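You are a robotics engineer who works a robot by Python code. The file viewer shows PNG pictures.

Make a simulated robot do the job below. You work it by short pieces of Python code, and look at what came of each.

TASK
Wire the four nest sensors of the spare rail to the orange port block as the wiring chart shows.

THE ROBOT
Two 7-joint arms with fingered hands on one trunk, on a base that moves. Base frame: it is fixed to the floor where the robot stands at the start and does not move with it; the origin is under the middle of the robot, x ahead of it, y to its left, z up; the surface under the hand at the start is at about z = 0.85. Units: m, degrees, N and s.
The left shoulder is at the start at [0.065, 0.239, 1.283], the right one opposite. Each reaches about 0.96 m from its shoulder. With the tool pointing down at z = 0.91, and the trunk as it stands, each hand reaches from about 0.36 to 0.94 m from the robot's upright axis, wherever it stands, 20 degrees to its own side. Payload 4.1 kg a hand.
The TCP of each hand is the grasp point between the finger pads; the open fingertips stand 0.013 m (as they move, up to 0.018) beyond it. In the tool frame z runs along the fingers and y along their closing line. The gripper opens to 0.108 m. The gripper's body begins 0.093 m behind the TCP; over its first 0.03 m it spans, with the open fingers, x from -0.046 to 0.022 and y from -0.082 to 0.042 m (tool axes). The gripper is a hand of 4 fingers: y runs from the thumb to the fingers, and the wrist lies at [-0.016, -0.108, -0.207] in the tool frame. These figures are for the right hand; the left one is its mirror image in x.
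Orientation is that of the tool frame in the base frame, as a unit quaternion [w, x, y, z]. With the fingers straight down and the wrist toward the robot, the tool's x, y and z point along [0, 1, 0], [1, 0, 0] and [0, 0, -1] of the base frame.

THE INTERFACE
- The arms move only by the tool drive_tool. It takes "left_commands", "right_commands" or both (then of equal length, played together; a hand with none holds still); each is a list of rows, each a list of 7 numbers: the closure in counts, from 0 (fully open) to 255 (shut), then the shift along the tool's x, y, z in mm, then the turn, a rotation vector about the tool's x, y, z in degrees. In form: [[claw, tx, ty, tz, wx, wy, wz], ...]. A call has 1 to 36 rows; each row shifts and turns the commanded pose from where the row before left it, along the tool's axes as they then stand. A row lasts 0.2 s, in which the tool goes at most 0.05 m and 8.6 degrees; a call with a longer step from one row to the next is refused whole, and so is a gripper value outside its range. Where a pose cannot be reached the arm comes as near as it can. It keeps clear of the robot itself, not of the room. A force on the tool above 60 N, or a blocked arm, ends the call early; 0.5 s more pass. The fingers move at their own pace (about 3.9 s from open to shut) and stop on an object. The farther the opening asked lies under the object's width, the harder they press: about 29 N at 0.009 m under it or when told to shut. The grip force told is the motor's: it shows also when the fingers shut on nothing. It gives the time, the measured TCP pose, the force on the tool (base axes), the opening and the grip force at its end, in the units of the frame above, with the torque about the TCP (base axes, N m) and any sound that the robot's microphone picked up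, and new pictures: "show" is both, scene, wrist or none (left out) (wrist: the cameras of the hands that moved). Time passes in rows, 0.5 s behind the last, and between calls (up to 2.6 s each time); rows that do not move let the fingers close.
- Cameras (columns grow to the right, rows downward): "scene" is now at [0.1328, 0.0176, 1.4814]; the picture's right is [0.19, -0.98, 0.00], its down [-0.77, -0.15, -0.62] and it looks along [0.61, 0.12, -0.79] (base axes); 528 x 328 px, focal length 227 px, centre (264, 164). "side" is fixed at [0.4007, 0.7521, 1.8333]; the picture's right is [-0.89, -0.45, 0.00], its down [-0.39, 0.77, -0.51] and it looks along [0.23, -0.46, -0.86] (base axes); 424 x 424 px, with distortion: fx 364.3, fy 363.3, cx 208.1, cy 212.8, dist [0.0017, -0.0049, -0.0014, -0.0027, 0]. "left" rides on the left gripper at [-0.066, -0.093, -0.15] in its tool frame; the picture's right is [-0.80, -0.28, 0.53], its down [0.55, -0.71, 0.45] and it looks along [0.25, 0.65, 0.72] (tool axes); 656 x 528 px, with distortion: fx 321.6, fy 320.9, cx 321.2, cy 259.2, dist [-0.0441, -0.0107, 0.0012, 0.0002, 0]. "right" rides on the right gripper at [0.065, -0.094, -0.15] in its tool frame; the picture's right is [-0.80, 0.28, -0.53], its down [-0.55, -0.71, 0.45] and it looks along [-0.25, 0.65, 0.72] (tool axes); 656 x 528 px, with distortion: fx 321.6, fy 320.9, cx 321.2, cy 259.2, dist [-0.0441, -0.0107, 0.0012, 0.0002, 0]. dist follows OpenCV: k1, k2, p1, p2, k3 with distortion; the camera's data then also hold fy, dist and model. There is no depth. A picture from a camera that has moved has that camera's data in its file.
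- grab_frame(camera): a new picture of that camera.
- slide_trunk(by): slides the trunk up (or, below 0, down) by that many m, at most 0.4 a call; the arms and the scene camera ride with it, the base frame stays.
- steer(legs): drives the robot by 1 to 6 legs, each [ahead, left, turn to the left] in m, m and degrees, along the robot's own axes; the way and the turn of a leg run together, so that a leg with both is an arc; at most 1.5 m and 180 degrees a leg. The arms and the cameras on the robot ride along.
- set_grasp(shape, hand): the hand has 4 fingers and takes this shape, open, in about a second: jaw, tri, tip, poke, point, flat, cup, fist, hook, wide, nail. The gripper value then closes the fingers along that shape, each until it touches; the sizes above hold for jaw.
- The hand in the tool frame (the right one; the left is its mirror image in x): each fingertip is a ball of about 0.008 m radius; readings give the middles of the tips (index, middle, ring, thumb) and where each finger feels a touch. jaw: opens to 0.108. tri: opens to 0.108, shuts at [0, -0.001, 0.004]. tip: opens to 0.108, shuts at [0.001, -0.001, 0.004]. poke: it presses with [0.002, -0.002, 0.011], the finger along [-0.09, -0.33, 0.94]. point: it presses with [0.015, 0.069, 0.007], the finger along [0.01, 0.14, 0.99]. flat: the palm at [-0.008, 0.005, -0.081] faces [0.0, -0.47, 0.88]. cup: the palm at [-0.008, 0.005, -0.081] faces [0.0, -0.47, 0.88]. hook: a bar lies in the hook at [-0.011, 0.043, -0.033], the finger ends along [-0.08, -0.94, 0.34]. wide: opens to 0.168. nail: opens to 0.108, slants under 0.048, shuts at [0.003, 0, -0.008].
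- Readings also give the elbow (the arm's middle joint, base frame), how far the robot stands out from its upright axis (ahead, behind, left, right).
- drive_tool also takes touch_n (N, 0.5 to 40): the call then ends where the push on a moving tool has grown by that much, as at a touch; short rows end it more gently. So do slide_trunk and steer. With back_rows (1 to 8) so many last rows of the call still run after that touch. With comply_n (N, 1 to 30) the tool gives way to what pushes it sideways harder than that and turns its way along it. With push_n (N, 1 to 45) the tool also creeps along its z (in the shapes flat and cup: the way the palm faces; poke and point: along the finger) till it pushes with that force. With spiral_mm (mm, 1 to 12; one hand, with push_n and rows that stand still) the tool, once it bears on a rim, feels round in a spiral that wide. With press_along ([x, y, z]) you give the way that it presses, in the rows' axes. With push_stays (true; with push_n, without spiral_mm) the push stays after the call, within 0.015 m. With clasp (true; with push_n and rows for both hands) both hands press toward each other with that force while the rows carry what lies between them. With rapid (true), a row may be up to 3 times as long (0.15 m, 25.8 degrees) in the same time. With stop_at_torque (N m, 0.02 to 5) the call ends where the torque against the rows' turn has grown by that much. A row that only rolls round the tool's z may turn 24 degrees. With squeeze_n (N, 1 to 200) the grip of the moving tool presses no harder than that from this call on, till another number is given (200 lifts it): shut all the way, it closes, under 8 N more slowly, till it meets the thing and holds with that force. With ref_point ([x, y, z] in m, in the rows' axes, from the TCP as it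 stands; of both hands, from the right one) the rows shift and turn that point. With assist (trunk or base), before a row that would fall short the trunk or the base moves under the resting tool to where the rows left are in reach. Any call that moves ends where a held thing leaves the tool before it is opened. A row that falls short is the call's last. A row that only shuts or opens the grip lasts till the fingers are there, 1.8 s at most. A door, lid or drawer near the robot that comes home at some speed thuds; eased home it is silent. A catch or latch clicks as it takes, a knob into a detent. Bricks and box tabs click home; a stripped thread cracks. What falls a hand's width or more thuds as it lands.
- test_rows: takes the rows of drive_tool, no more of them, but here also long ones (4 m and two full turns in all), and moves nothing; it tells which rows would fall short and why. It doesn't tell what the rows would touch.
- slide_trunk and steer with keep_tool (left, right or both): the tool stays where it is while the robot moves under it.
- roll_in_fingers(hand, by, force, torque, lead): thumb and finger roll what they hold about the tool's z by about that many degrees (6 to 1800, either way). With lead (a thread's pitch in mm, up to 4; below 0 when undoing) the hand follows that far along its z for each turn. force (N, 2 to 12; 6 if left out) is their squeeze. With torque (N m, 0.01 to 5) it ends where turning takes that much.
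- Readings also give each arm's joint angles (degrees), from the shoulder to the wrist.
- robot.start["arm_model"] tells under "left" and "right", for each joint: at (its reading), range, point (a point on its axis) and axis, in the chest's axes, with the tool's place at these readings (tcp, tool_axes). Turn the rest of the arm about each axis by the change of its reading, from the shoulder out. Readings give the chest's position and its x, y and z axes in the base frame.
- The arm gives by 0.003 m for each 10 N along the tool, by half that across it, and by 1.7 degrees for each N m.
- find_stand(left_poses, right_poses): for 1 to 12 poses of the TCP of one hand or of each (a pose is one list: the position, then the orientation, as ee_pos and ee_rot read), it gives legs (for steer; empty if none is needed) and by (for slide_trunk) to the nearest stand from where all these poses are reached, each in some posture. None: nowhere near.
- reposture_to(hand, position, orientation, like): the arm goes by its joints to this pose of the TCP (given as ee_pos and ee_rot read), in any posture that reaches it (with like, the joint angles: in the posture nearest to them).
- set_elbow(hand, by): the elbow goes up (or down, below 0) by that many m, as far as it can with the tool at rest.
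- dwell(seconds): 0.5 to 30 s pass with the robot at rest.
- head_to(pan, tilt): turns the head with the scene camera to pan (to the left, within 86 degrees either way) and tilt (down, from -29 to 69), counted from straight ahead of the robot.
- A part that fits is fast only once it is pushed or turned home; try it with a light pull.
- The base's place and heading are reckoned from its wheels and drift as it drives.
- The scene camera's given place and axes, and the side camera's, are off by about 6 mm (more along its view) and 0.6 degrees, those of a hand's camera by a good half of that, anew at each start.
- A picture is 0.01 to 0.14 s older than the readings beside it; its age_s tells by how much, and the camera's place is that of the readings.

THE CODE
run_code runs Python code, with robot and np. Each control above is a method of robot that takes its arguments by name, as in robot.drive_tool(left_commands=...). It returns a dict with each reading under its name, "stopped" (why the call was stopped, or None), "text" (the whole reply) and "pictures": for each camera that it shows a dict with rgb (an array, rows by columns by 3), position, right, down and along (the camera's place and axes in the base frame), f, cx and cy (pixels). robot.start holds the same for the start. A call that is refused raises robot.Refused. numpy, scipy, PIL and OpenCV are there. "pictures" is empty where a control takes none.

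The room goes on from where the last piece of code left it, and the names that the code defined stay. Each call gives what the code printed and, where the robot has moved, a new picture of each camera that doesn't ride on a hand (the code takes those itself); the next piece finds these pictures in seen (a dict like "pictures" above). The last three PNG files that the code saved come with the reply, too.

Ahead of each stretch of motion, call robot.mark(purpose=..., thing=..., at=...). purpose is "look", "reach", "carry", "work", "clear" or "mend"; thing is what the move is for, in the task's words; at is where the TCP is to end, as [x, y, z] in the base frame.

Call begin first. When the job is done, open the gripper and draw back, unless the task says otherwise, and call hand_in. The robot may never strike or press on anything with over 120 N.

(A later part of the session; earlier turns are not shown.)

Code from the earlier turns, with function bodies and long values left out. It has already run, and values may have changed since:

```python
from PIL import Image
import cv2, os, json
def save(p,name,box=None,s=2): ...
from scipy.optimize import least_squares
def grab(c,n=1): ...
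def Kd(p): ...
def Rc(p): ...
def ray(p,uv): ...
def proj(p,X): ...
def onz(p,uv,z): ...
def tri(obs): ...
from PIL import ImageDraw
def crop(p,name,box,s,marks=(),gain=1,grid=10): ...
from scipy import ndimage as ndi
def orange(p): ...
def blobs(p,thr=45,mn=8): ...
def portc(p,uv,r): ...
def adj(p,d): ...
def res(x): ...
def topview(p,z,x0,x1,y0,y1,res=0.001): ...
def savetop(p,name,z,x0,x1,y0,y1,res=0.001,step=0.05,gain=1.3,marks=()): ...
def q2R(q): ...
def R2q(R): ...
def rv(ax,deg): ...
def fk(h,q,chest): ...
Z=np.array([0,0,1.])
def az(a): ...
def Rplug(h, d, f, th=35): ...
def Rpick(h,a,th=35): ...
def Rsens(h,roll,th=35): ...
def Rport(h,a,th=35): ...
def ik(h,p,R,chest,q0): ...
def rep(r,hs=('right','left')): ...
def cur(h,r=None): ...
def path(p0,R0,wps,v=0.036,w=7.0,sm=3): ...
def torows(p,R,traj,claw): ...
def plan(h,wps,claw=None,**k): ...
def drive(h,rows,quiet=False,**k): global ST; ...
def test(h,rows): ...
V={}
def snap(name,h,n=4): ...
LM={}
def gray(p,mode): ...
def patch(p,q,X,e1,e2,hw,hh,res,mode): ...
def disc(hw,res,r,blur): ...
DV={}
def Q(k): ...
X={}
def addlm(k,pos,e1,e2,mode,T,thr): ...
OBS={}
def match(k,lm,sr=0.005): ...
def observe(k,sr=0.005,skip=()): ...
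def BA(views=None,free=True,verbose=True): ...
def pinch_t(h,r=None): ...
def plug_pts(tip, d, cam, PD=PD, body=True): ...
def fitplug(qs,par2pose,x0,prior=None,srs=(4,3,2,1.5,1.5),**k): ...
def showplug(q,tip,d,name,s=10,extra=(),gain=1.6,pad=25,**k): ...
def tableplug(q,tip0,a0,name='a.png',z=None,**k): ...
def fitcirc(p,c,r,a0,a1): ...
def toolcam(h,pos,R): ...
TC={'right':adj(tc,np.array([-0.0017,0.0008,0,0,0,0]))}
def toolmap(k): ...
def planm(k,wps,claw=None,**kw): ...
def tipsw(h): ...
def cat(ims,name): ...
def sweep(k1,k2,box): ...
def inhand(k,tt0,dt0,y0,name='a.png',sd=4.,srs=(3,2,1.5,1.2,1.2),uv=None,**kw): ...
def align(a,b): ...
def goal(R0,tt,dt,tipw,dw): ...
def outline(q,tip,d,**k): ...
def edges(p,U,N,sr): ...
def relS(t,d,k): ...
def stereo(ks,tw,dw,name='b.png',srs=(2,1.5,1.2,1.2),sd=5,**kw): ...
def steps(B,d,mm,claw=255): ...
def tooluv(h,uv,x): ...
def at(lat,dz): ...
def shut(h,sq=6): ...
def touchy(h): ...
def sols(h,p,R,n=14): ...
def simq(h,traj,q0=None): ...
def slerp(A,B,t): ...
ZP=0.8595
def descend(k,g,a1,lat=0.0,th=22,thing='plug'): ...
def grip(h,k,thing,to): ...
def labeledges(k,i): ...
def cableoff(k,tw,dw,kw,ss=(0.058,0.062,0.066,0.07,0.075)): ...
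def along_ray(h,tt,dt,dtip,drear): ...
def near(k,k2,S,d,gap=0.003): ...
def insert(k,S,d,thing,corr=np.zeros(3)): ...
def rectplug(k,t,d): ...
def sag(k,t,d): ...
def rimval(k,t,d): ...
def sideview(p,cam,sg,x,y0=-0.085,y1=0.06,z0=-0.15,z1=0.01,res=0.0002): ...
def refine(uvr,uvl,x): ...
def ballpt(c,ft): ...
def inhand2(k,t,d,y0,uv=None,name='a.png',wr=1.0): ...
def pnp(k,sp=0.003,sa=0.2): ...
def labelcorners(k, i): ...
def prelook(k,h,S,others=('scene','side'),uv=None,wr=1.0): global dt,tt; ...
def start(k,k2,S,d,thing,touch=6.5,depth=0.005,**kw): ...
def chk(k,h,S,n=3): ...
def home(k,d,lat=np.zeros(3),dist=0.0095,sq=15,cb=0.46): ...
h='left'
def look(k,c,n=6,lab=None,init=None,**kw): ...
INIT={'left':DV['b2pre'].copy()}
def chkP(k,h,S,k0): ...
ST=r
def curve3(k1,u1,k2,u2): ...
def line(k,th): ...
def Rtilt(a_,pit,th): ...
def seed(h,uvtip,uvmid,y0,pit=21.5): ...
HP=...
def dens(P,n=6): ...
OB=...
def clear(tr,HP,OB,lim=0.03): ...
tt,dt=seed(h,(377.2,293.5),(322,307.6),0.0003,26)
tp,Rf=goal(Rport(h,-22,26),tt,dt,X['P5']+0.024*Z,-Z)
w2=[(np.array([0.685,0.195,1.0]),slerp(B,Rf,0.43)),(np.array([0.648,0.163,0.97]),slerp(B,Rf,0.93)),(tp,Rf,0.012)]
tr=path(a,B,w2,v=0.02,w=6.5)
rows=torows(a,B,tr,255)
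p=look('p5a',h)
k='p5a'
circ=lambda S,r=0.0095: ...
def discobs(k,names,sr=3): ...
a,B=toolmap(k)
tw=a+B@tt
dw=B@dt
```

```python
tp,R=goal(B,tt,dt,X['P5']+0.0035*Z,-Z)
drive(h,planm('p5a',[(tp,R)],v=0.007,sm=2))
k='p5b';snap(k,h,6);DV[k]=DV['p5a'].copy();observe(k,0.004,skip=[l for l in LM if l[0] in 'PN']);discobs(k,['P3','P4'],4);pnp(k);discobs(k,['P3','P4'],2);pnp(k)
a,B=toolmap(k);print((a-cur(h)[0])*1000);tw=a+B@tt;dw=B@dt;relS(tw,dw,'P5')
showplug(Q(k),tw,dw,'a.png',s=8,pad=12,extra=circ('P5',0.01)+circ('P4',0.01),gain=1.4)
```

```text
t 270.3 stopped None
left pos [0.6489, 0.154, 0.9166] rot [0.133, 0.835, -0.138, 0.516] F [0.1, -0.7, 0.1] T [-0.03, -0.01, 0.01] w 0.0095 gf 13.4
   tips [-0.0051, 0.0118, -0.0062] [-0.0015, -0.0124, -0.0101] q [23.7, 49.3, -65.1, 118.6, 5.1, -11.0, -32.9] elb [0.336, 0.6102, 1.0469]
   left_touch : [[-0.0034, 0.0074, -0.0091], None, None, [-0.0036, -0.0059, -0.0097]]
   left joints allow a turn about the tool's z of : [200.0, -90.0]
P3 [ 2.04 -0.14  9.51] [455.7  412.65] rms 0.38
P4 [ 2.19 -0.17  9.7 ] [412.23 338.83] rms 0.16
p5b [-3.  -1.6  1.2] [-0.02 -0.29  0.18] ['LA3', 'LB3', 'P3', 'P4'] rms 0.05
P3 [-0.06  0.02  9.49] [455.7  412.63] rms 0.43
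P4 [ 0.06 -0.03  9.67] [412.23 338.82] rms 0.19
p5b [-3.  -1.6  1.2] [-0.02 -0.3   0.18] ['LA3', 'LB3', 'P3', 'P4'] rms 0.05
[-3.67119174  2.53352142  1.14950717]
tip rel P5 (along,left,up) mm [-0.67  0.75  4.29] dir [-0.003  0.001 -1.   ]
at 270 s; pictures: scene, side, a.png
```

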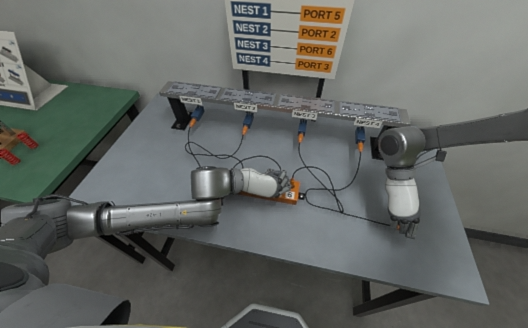

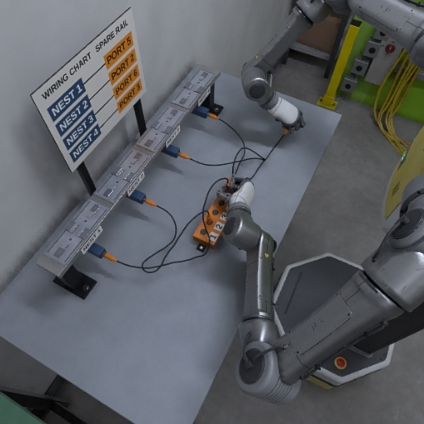

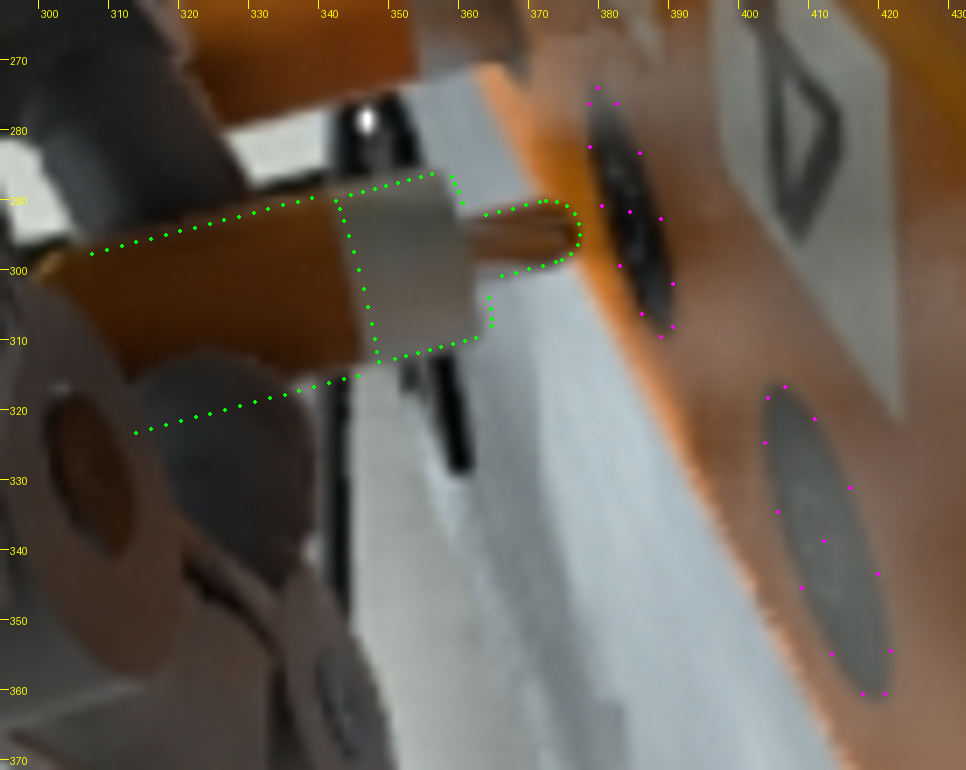

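```python
lat=np.array([0.0003,-0.0004,0])
robot.mark(purpose='work',thing='press nest 1 cable plug into port 5',at=list(map(float,a-0.0135*Z)))
drive(h,planm('p5b',[(a+lat-0.0025*Z,B,0.002),(a+lat-0.0088*Z,B,0.0009)],sm=1)+[[255,0,0,0,0,0,0]]*2,touch_n=5.5);tipsw(h)
chkP('p5c',h,'P5','p5b')
```

```text
t 273.2 stopped None
left pos [0.6491, 0.1546, 0.9098] rot [0.132, 0.836, -0.139, 0.515] F [-0.4, 0.5, 4.7] T [0.02, 0.06, -0.01] w 0.0093 gf 12.6
   tips [-0.0051, 0.0118, -0.0062] [-0.0019, -0.0116, -0.009] q [23.4, 48.7, -65.2, 117.4, 4.9, -10.2, -33.3] elb [0.3347, 0.6125, 1.0446]
   left_mean force : [0.02, 0.19, 4.63]
   left_touch : [[-0.0039, 0.0073, -0.008], None, None, [-0.0033, -0.0066, -0.01]]
   right_mean force : [-0.03, -0.07, 0.26]
   left joints allow a turn about the tool's z of : [200.0, -100.0]
tips [[0.6375, 0.1464, 0.9088], [0.6451, 0.1688, 0.9111]] touch [[0.6381, 0.1511, 0.9103], None, None, [0.6419, 0.1647, 0.9107]]
tip rel P5 (along,left,up) mm [-0.63  0.31 -4.37] dir [-0.006  0.001 -1.   ]
at 273 s; pictures: scene, side, a.png
```

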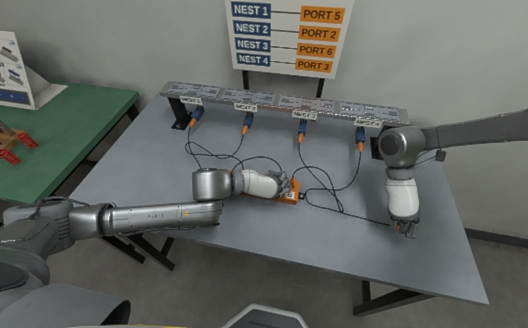

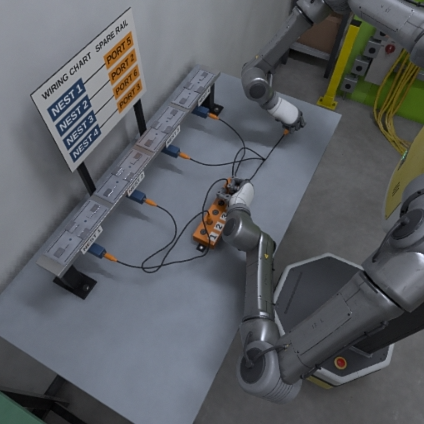

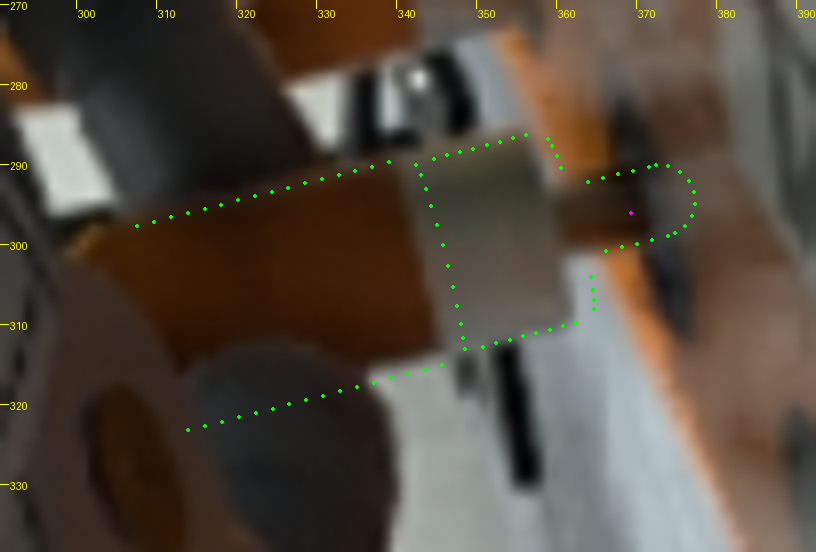

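```python
ok=home('p5c',-Z,np.zeros(3),dist=0.009,sq=21,cb=0.40);print(ok)
chkP('p5d',h,'P5','p5b')
```

```text
t 276.1 stopped None
left pos [0.6495, 0.1553, 0.9021] rot [0.132, 0.835, -0.14, 0.516] F [-0.3, 1.1, 9.6] T [0.08, 0.11, -0.02] w 0.0102 gf 21.2
   tips [-0.0031, 0.0111, -0.008] [-0.0016, -0.0121, -0.0095] q [23.1, 48.3, -65.4, 116.2, 4.7, -9.1, -33.8] elb [0.3315, 0.6076, 1.0394]
   left_touch : [[-0.0023, 0.0074, -0.0089], None, None, [-0.0023, -0.0057, -0.0096]]
   left joints allow a turn about the tool's z of : [200.0, -100.0]
   heard : snap
tips [[0.6375, 0.1482, 0.9036], [0.6455, 0.1701, 0.9039]] touch [[0.6384, 0.1519, 0.9044], None, None, [0.6427, 0.1643, 0.9038]]
t 278.0 stopped None
left pos [0.6488, 0.1559, 0.9021] rot [0.132, 0.835, -0.14, 0.516] F [-1.2, 2.1, -3.3] T [0.02, 0.0, 0.02] w 0.0094 gf 20.9
   tips [-0.0031, 0.0111, -0.008] [-0.0016, -0.0121, -0.0095] q [23.1, 48.4, -65.3, 116.5, 4.7, -9.4, -33.6] elb [0.3335, 0.606, 1.0422]
   left_mean force : [-1.18, 2.24, -2.1]
   left_touch : [[-0.0036, 0.0076, -0.0096], None, None, [-0.0029, -0.0061, -0.0104]]
   right_mean force : [-0.01, -0.11, -0.19]
   left joints allow a turn about the tool's z of : [200.0, -100.0]
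True
tip rel P5 (along,left,up) mm [ -0.6    0.37 -10.68] dir [-0.002  0.002 -1.   ]
at 278 s; pictures: scene, side, a.png
```

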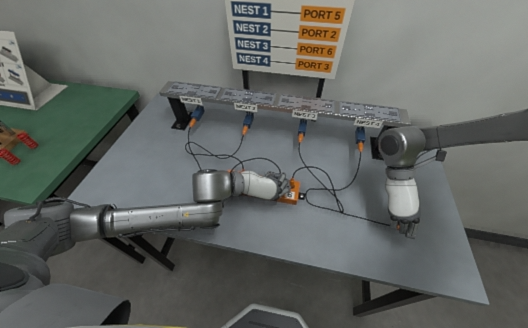

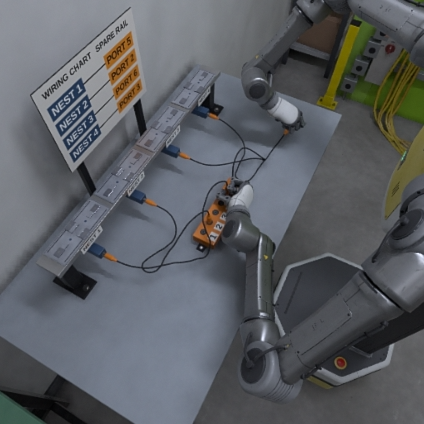

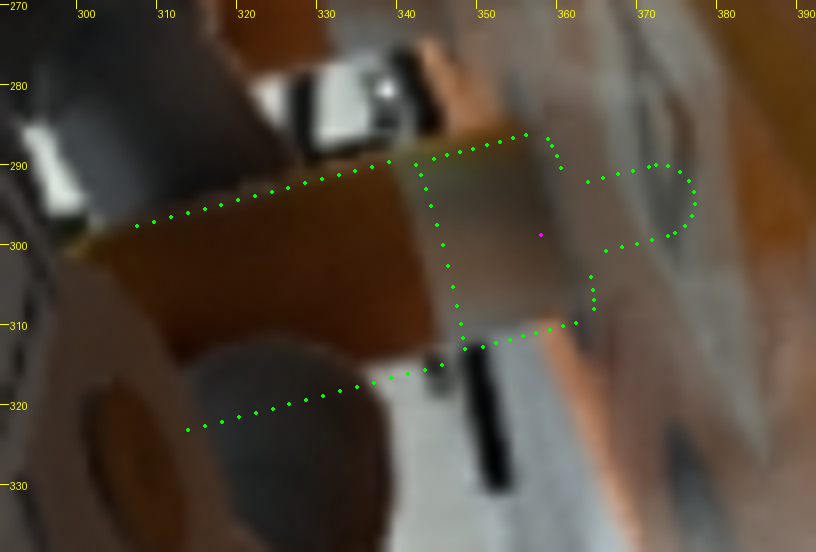

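```python
LM['P5']['thr']=2
a,B=cur(h);a=a-0.0008*Z;f=az(-22)
wps=[(a-0.035*f+0.010*Z,B,0.010),(a-0.085*f+0.06*Z,B,0.022),(np.array([0.51,0.42,1.07]),B)]
tr=path(a,B,wps,v=0.035);rows=torows(a,B,tr,203)
for r_ in rows[8:]: r_[0]=0
clear(tr,HP,{'P2':OB['P2']},0.04);t_=test(h,rows)
if t_.startswith('every'):
    robot.mark(purpose='clear',thing='plug in port 5',at=[0.51,0.42,1.07])
    drive(h,steps(B,-Z,[0.8])+[[203,0,0,0,0,0,0]]);drive(h,rows)
    INIT['left']=DV['b2pre'].copy();p=look('l5','left');crop(p,'c.png',(0,0,656,528),2,grid=0,gain=1.3)
    p=look('d2pre','right');crop(p,'a.png',(0,0,656,528),2,grid=50,gain=1.5)
    look('s13','scene',8);look('d13','side',8)
    cat([savetop(Q('s13'),None,0.857,0.45,0.9,-0.27,0.3,0.0008),savetop(Q('d13'),None,0.857,0.45,0.9,-0.27,0.3,0.0008)],'b.png')
```

```text
thenar P2 clear 0.030 at row 0 [0.608 0.228 0.928]
18 rows: every row is in reach
left fingertips at the last pose, as now bent (base frame): [[0.499, 0.413, 1.073], [0.464, 0.444, 1.106], [0.467, 0.448, 1.125], [0.507, 0.435, 1.073]]
t 279.7 stopped None
left pos [0.6505, 0.1546, 0.9029] rot [0.133, 0.835, -0.139, 0.515] F [-0.4, -0.3, 0.0] T [0.02, 0.0, 0.02] w 0.0236 gf 0.0
   tips [-0.0025, 0.0188, -0.0075] [0.0002, -0.0187, -0.0089] q [23.1, 48.3, -65.3, 116.5, 4.7, -9.4, -33.6] elb [0.3349, 0.6078, 1.0421]
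   left joints allow a turn about the tool's z of : [200.0, -100.0]
t 284.5 stopped None
left pos [0.5109, 0.4198, 1.0687] rot [0.133, 0.835, -0.139, 0.515] F [-0.2, -0.4, -0.9] T [-0.02, -0.01, 0.02] w 0.0997 gf 0.1
   tips [-0.0001, 0.0612, 0.0034] [0.0068, -0.0611, 0.003] q [-49.3, 93.9, 4.3, 134.2, 8.5, 27.7, -26.3] elb [0.115, 0.7293, 1.3285]
   left joints allow a turn about the tool's z of : [100.0, -130.0]
l5 [-3.1  0.1  2.5] [-0.01 -0.12  0.04] ['N1', 'N2', 'P3', 'N3', 'P4', 'N4', 'N5', 'N6', 'LA2', 'LB2', 'LA3', 'LB3'] rms 0.08
l5 [-3.1  0.1  2.5] [-0.01 -0.12  0.04] ['N1', 'N2', 'P3', 'N3', 'P4', 'N4', 'N5', 'N6', 'LA2', 'LB2', 'LA3', 'LB3'] rms 0.09
d2pre [0. 0. 0.] [0. 0. 0.] [] rms 0.00
at 295 s; pictures: scene, side, c.png, a.png, b.png
```

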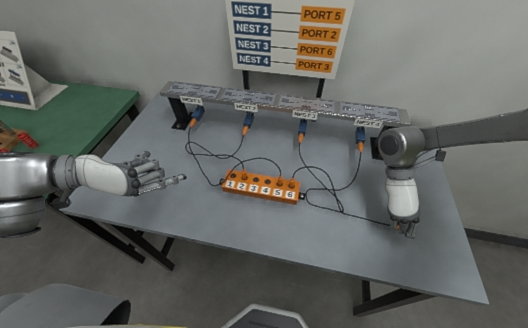

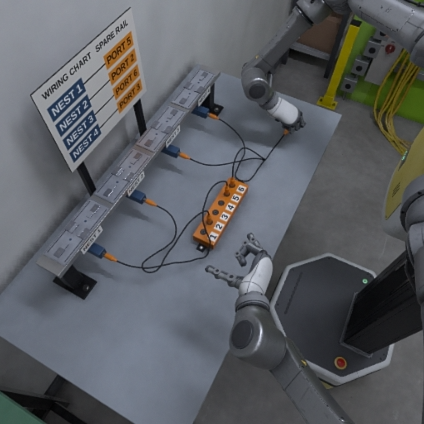

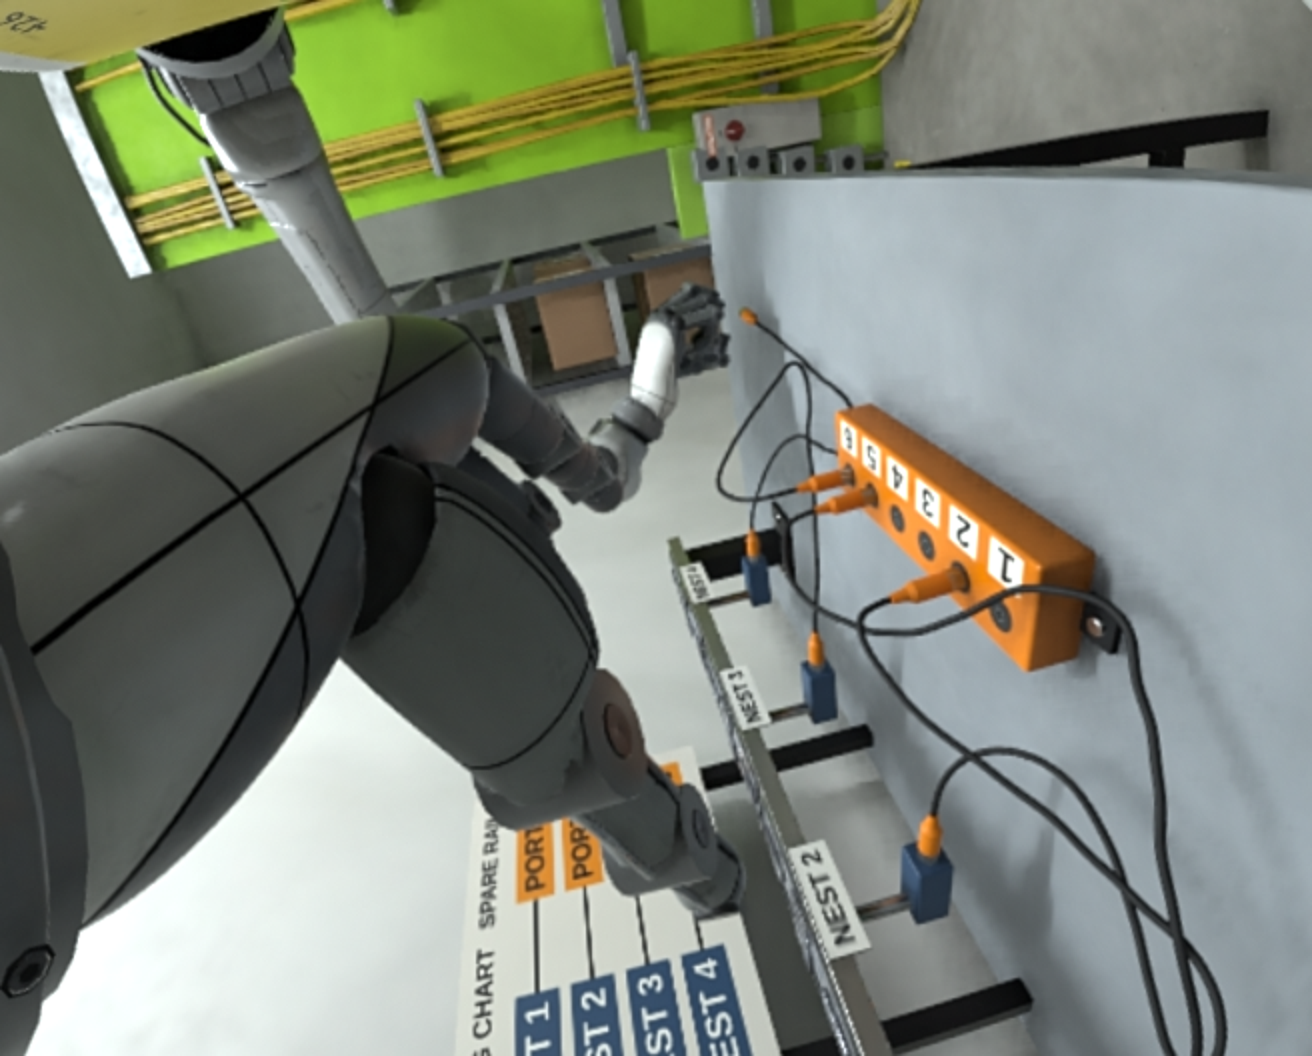

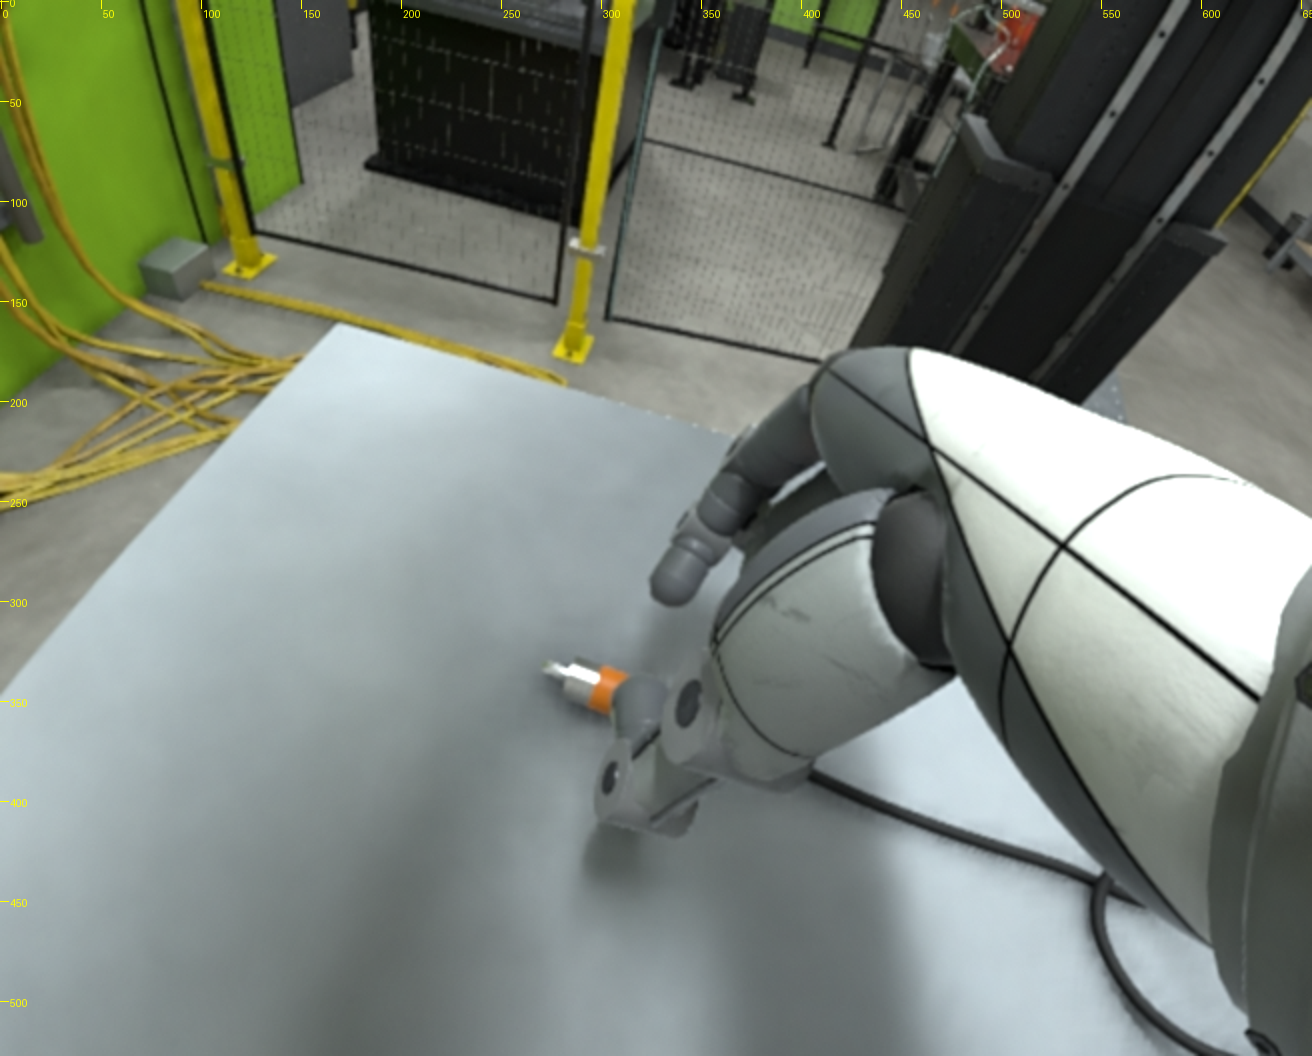

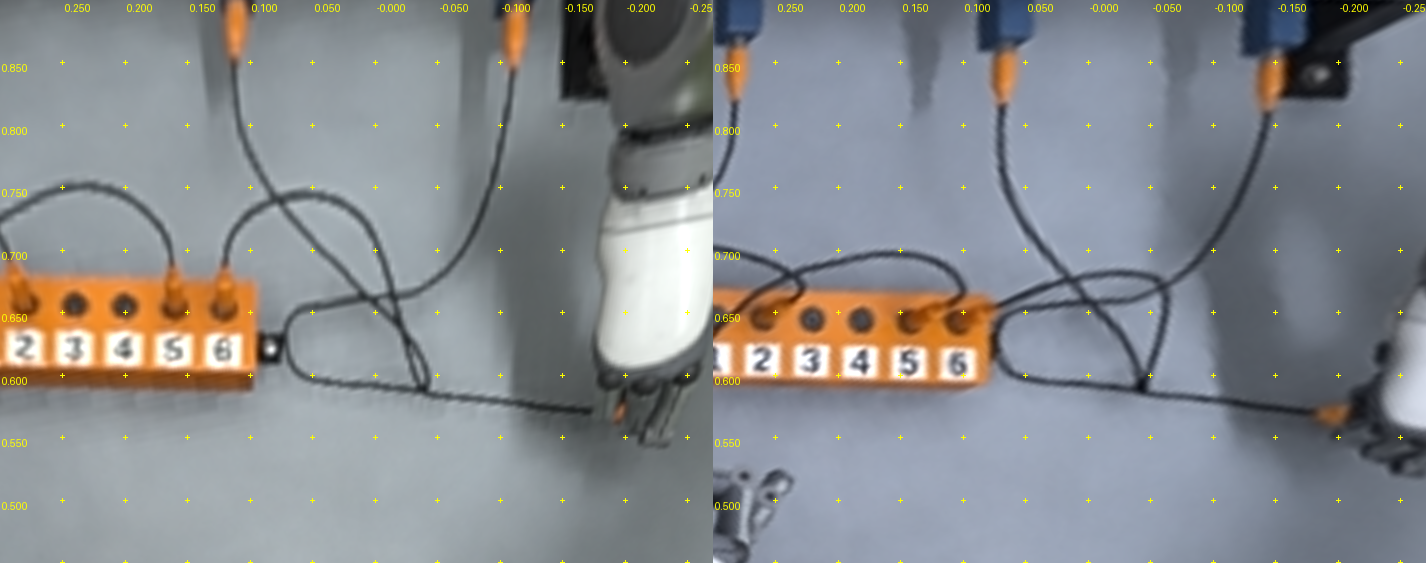

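```python
h='right';pr_,Br=cur('right');pr_=pr_+np.array([-0.002,0,0.003])
def toolside(k_,x,y0=-0.10,y1=0.08,z0=-0.13,z1=0.03,res=0.00025):
    ys=np.arange(y0,y1,res);zs=np.arange(z0,z1,res);YY,ZZ=np.meshgrid(ys,zs)
    uv=proj(Q(k_),pr_+np.c_[np.full(YY.size,x),YY.ravel(),ZZ.ravel()]@Br.T).reshape(len(zs),len(ys),2).astype(np.float32)
    im=Image.fromarray(np.clip(cv2.remap(np.asarray(V[k_]['rgb'],np.float32),uv[...,0],uv[...,1],cv2.INTER_CUBIC)*2,0,255).astype(np.uint8));d=ImageDraw.Draw(im)
    for y in np.arange(-0.09,0.08,0.01):
        d.text(((y-y0)/res-6,2),'%d'%round(y*1000),fill=(255,255,0))
        for z in np.arange(-0.12,0.03,0.01): d.point(((y-y0)/res,(z-z0)/res),fill=(255,255,0))
    for z in np.arange(-0.12,0.03,0.01): d.text((2,(z-z0)/res-4),'%d'%round(z*1000),fill=(255,255,0))
    for t in ST['right_fingertips']:
        u,v=(t[1]-y0)/res,(t[2]-z0)/res;d.ellipse([u-32,v-32,u+32,v+32],outline=(0,255,0))
    return im
cat([toolside('p5a',0.0),toolside('c0l',0.0)],'a.png')
for k_ in('p5a','c0l'): v=Br.T@(pr_-Q(k_)['position']);print(v/np.linalg.norm(v))
archA=curve3('s13',[(279.5,174.5),(279.5,169),(277,163.5),(272,160),(265,158),(257,158),(250,160),(243,163.5)],'l5',[(408,255),(398,259),(393,270),(393,285),(400,298),(415,309),(433,315),(455,316),(475,309),(495,299)])
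crop(V['s13'],'b.png',(200,140,360,220),8,gain=1.2)
```

```text
[ 0.87318246 -0.166541    0.4580573 ]
[ 0.8024341 -0.2633475  0.5354882]
(279.5, 174.5) [0.638 0.16  0.93 ] 0.1
(279.5, 169) [0.645 0.162 0.948] 0.0
(277, 163.5) [0.657 0.172 0.957] 0.1
(272, 160) [0.662 0.188 0.963] 0.0
(265, 158) [0.716 0.219 0.902] 0.0
(257, 158) [0.661 0.233 0.965] 0.0
(250, 160) [0.641 0.249 0.975] 0.0
(243, 163.5) [0.663 0.28  0.924] 0.1
at 295 s; pictures: a.png, b.png
```

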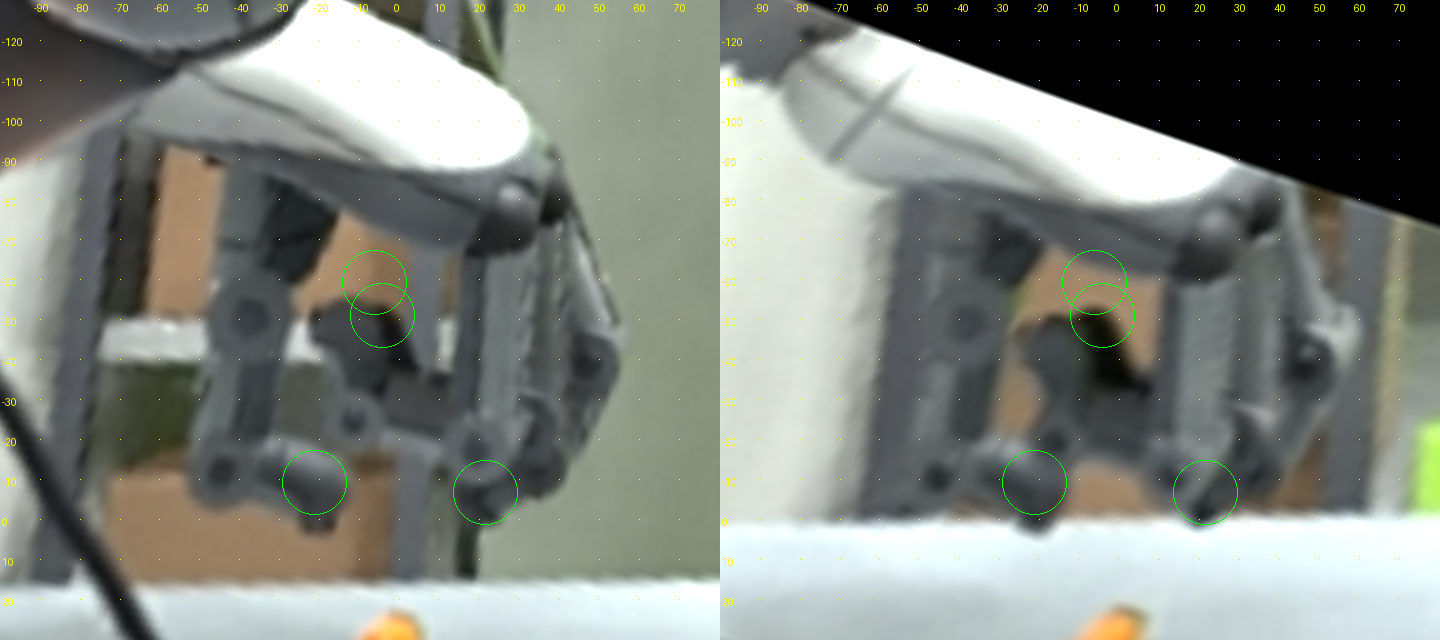

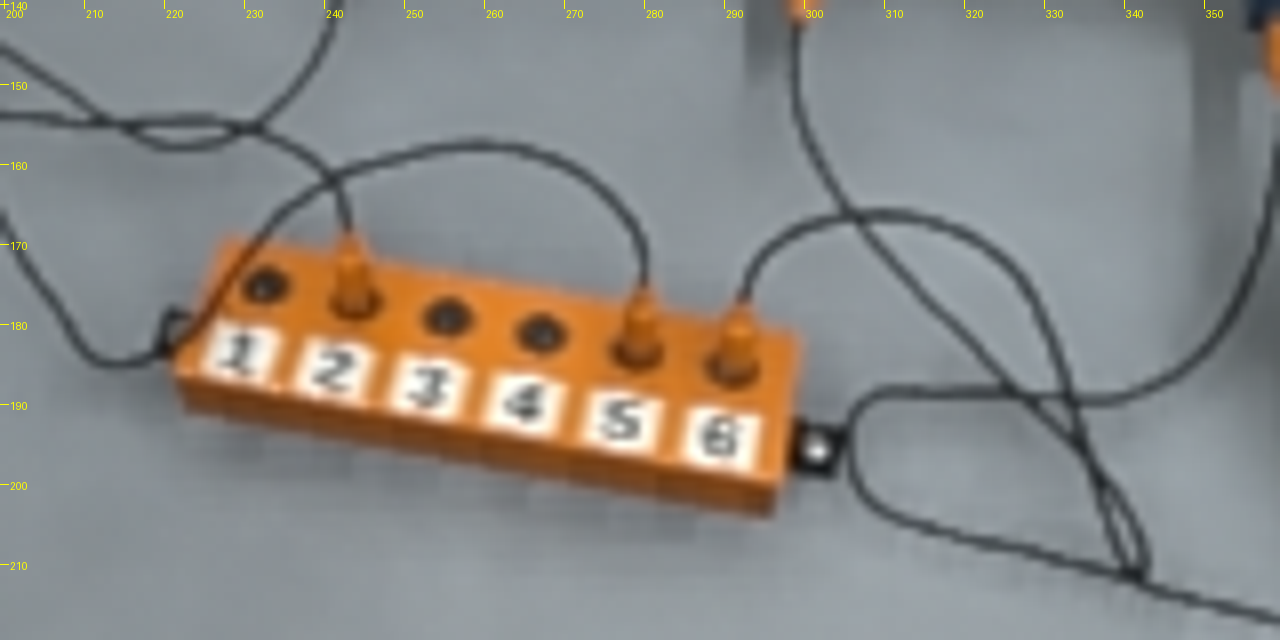

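```python
k='d2pre';print((toolmap(k)[0]-cur(h)[0])*1000)
tip,a1=tableplug(Q(k),onz(Q(k),(271,332),ZP),-96.5,'a.png',srs=(1.5,1.2,1.0),body=False);print(tip-0.031*az(a1))
crop(V[k],'c.png',(250,310,520,440),5,gain=1.5,marks=[proj(Q(k),tip-s_*az(a1)) for s_ in(0,0.031,0.055,0.09,0.11)])
```

```text
[0.70016183 0.95132823 2.07796503]
plug tip [ 0.5657 -0.2298  0.8595] az -97.0 rms 0.18
[ 0.5694837  -0.19901982  0.8595    ]
at 295 s; pictures: a.png, c.png
```

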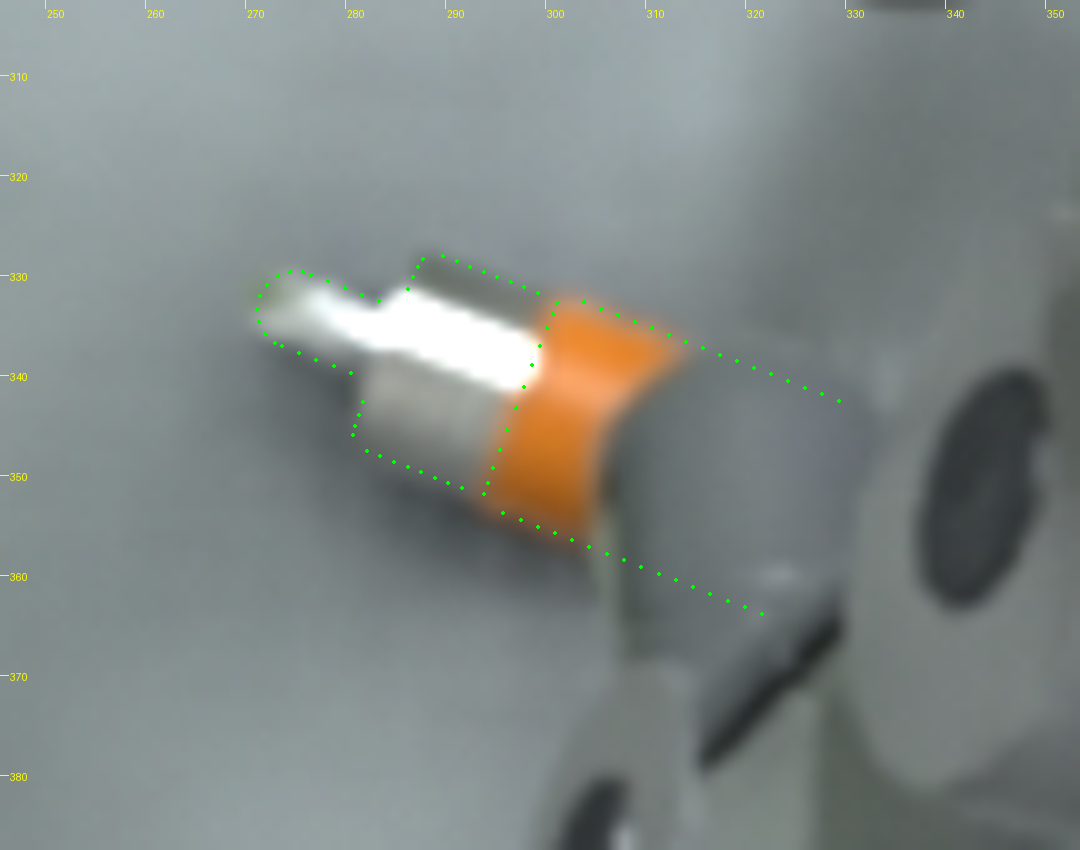

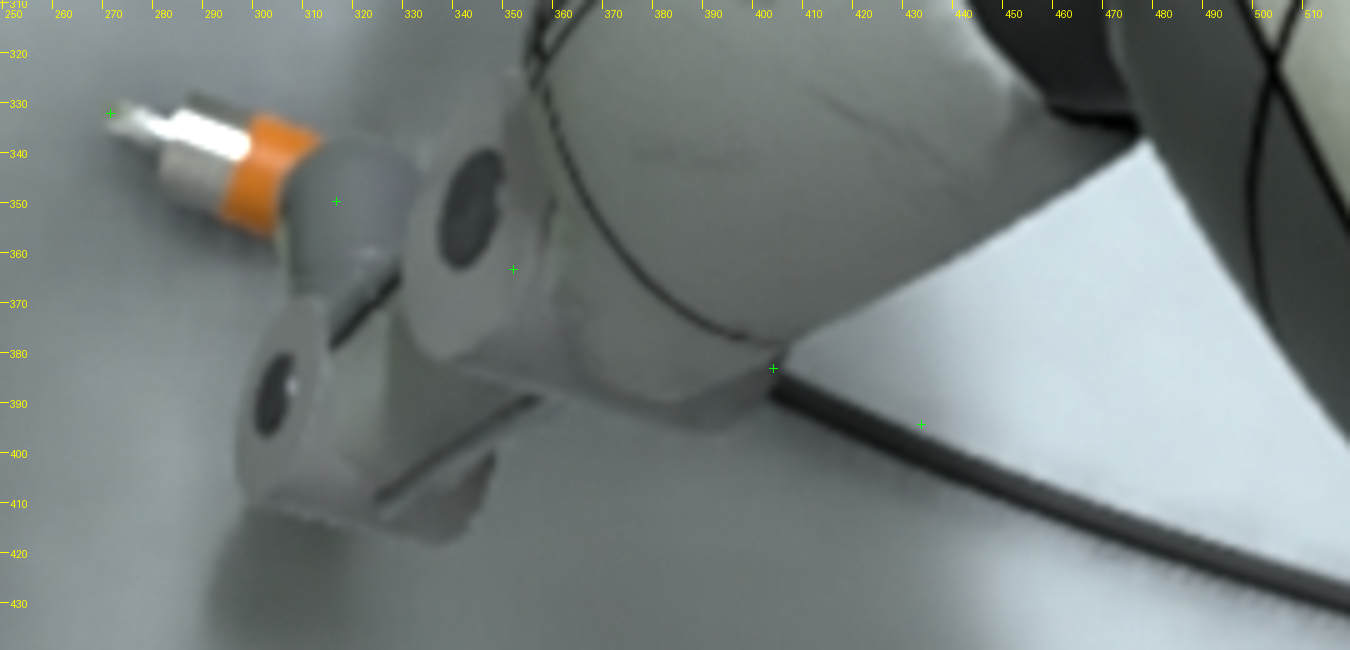

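```python
a1=-96.7;g=tip-0.031*az(a1)
descend(k,g,a1,lat=0,thing='free plug of the nest 4 cable')
p=snap('d2down',h);crop(p,'a.png',(245,260,375,370),8,gain=1.5)
```

```text
t 298.5 stopped stopped in row 15 (right hand): the force on the tool changed by as much as was asked; the commanded pose now lies on the row's line, as far along as the tool got
right pos [0.569, -0.2012, 0.8511] rot [-0.139, -0.653, 0.734, -0.128] F [0.4, -1.3, 1.7] T [0.01, 0.0, 0.0] w 0.0258 gf 0.1
   tips [0.0021, 0.0198, -0.0081] [-0.0002, -0.0215, -0.0095] q [79.8, 47.0, -121.5, 80.5, -62.3, 79.3, 49.1] elb [0.5405, -0.3045, 1.2774]
   right_touch : [[-0.0042, 0.0164, 0.0], None, None, [-0.0053, -0.0141, -0.0007]]
   right joints allow a turn about the tool's z of : [100.0, -240.0]
   stopped in row 15 (right hand) : the force on the tool changed by as much as was asked; the commanded pose now lies on the row's line, as far along as the tool got
tips [[0.5494, -0.1979, 0.8593], [0.5907, -0.2, 0.86]] touch [[0.5532, -0.1954, 0.8494], None, None, [0.5836, -0.1977, 0.8499]]
at 300 s; pictures: scene, side, a.png
```

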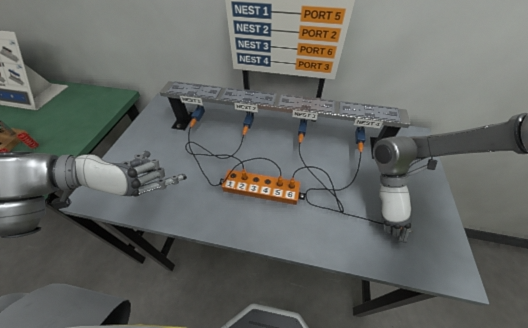

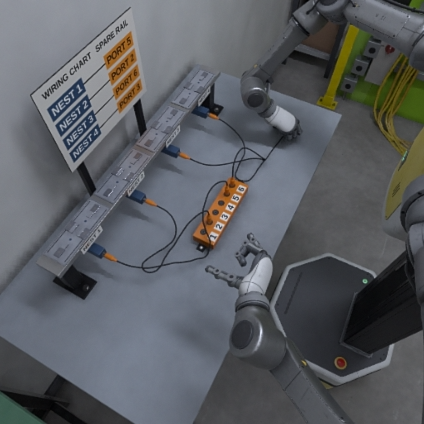

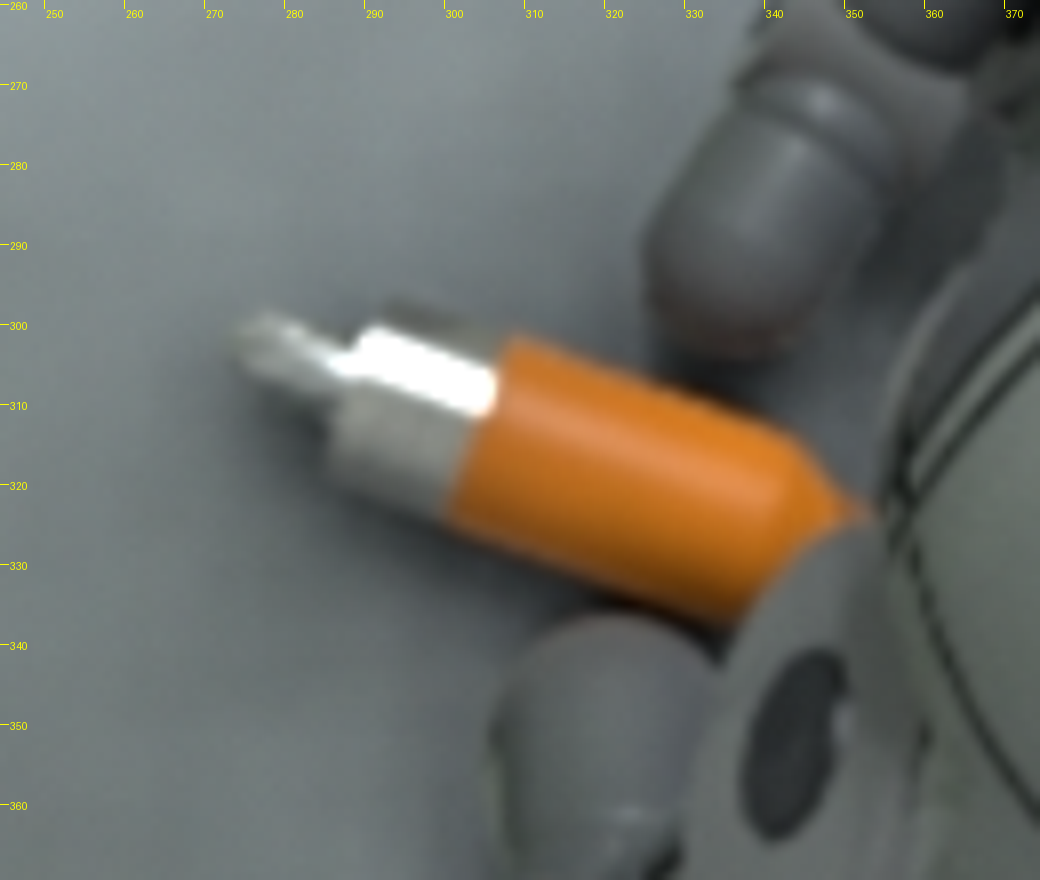

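```python
grip(h,'d2','nest 4 cable plug to port 3',X['P3']+0.05*Z)
crop(V['d2lift'],'c.png',(0,0,656,528),2,grid=50,gain=1.5)
p=look('l6','left');crop(p,'a.png',(340,135,450,275),7,gain=1.4)
```

```text
t 304.5 stopped None
right pos [0.5692, -0.2013, 0.8504] rot [-0.14, -0.653, 0.734, -0.127] F [-0.7, 0.1, 1.5] T [-0.01, 0.01, -0.02] w 0.0108 gf 7.0
   tips [0.0034, 0.0116, -0.0077] [0.0007, -0.0121, -0.009] q [79.7, 46.9, -121.4, 80.3, -62.2, 79.3, 49.1] elb [0.5397, -0.3066, 1.276]
   left_mean force : [0.34, 0.03, 0.08]
   right_mean force : [-0.26, -0.13, 3.46]
   right_touch : [[0.0024, 0.007, -0.0058], None, None, [0.0009, -0.0073, -0.0082]]
   right joints allow a turn about the tool's z of : [100.0, -240.0]
tips [[0.5576, -0.2003, 0.8588], [0.5815, -0.2, 0.8591]] touch [[0.5622, -0.2006, 0.8567], None, None, [0.5767, -0.1999, 0.8584]]
t 307.6 stopped None
right pos [0.5681, -0.1997, 0.8815] rot [-0.139, -0.653, 0.734, -0.128] F [0.1, 0.1, -0.8] T [0.02, 0.04, 0.02] w 0.0105 gf 2.8
   tips [0.0024, 0.0131, -0.007] [0.0007, -0.0121, -0.009] q [82.5, 49.4, -120.9, 84.0, -62.0, 81.0, 50.3] elb [0.5354, -0.3091, 1.2993]
   right_touch : [[0.0015, 0.0076, -0.0075], None, None, [0.0013, -0.0068, -0.0068]]
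   right joints allow a turn about the tool's z of : [100.0, -240.0]
tips [[0.5551, -0.1978, 0.8888], [0.5804, -0.1984, 0.8902]] touch [[0.5607, -0.1974, 0.889], None, None, [0.575, -0.1992, 0.8883]]
d2lift [0. 0. 0.] [0. 0. 0.] [] rms 0.00
l6 [-3.1  0.2  2.5] [-0.01 -0.12  0.05] ['N1', 'N2', 'P3', 'N3', 'P4', 'N4', 'N5', 'N6', 'LA2', 'LB2', 'LA3', 'LB3'] rms 0.08
l6 [-3.1  0.1  2.5] [-0.01 -0.12  0.05] ['N1', 'N2', 'P3', 'N3', 'P4', 'N4', 'N5', 'N6', 'LA2', 'LB2', 'LA3', 'LB3'] rms 0.09
at 312 s; pictures: scene, side, b.png, c.png, a.png
```

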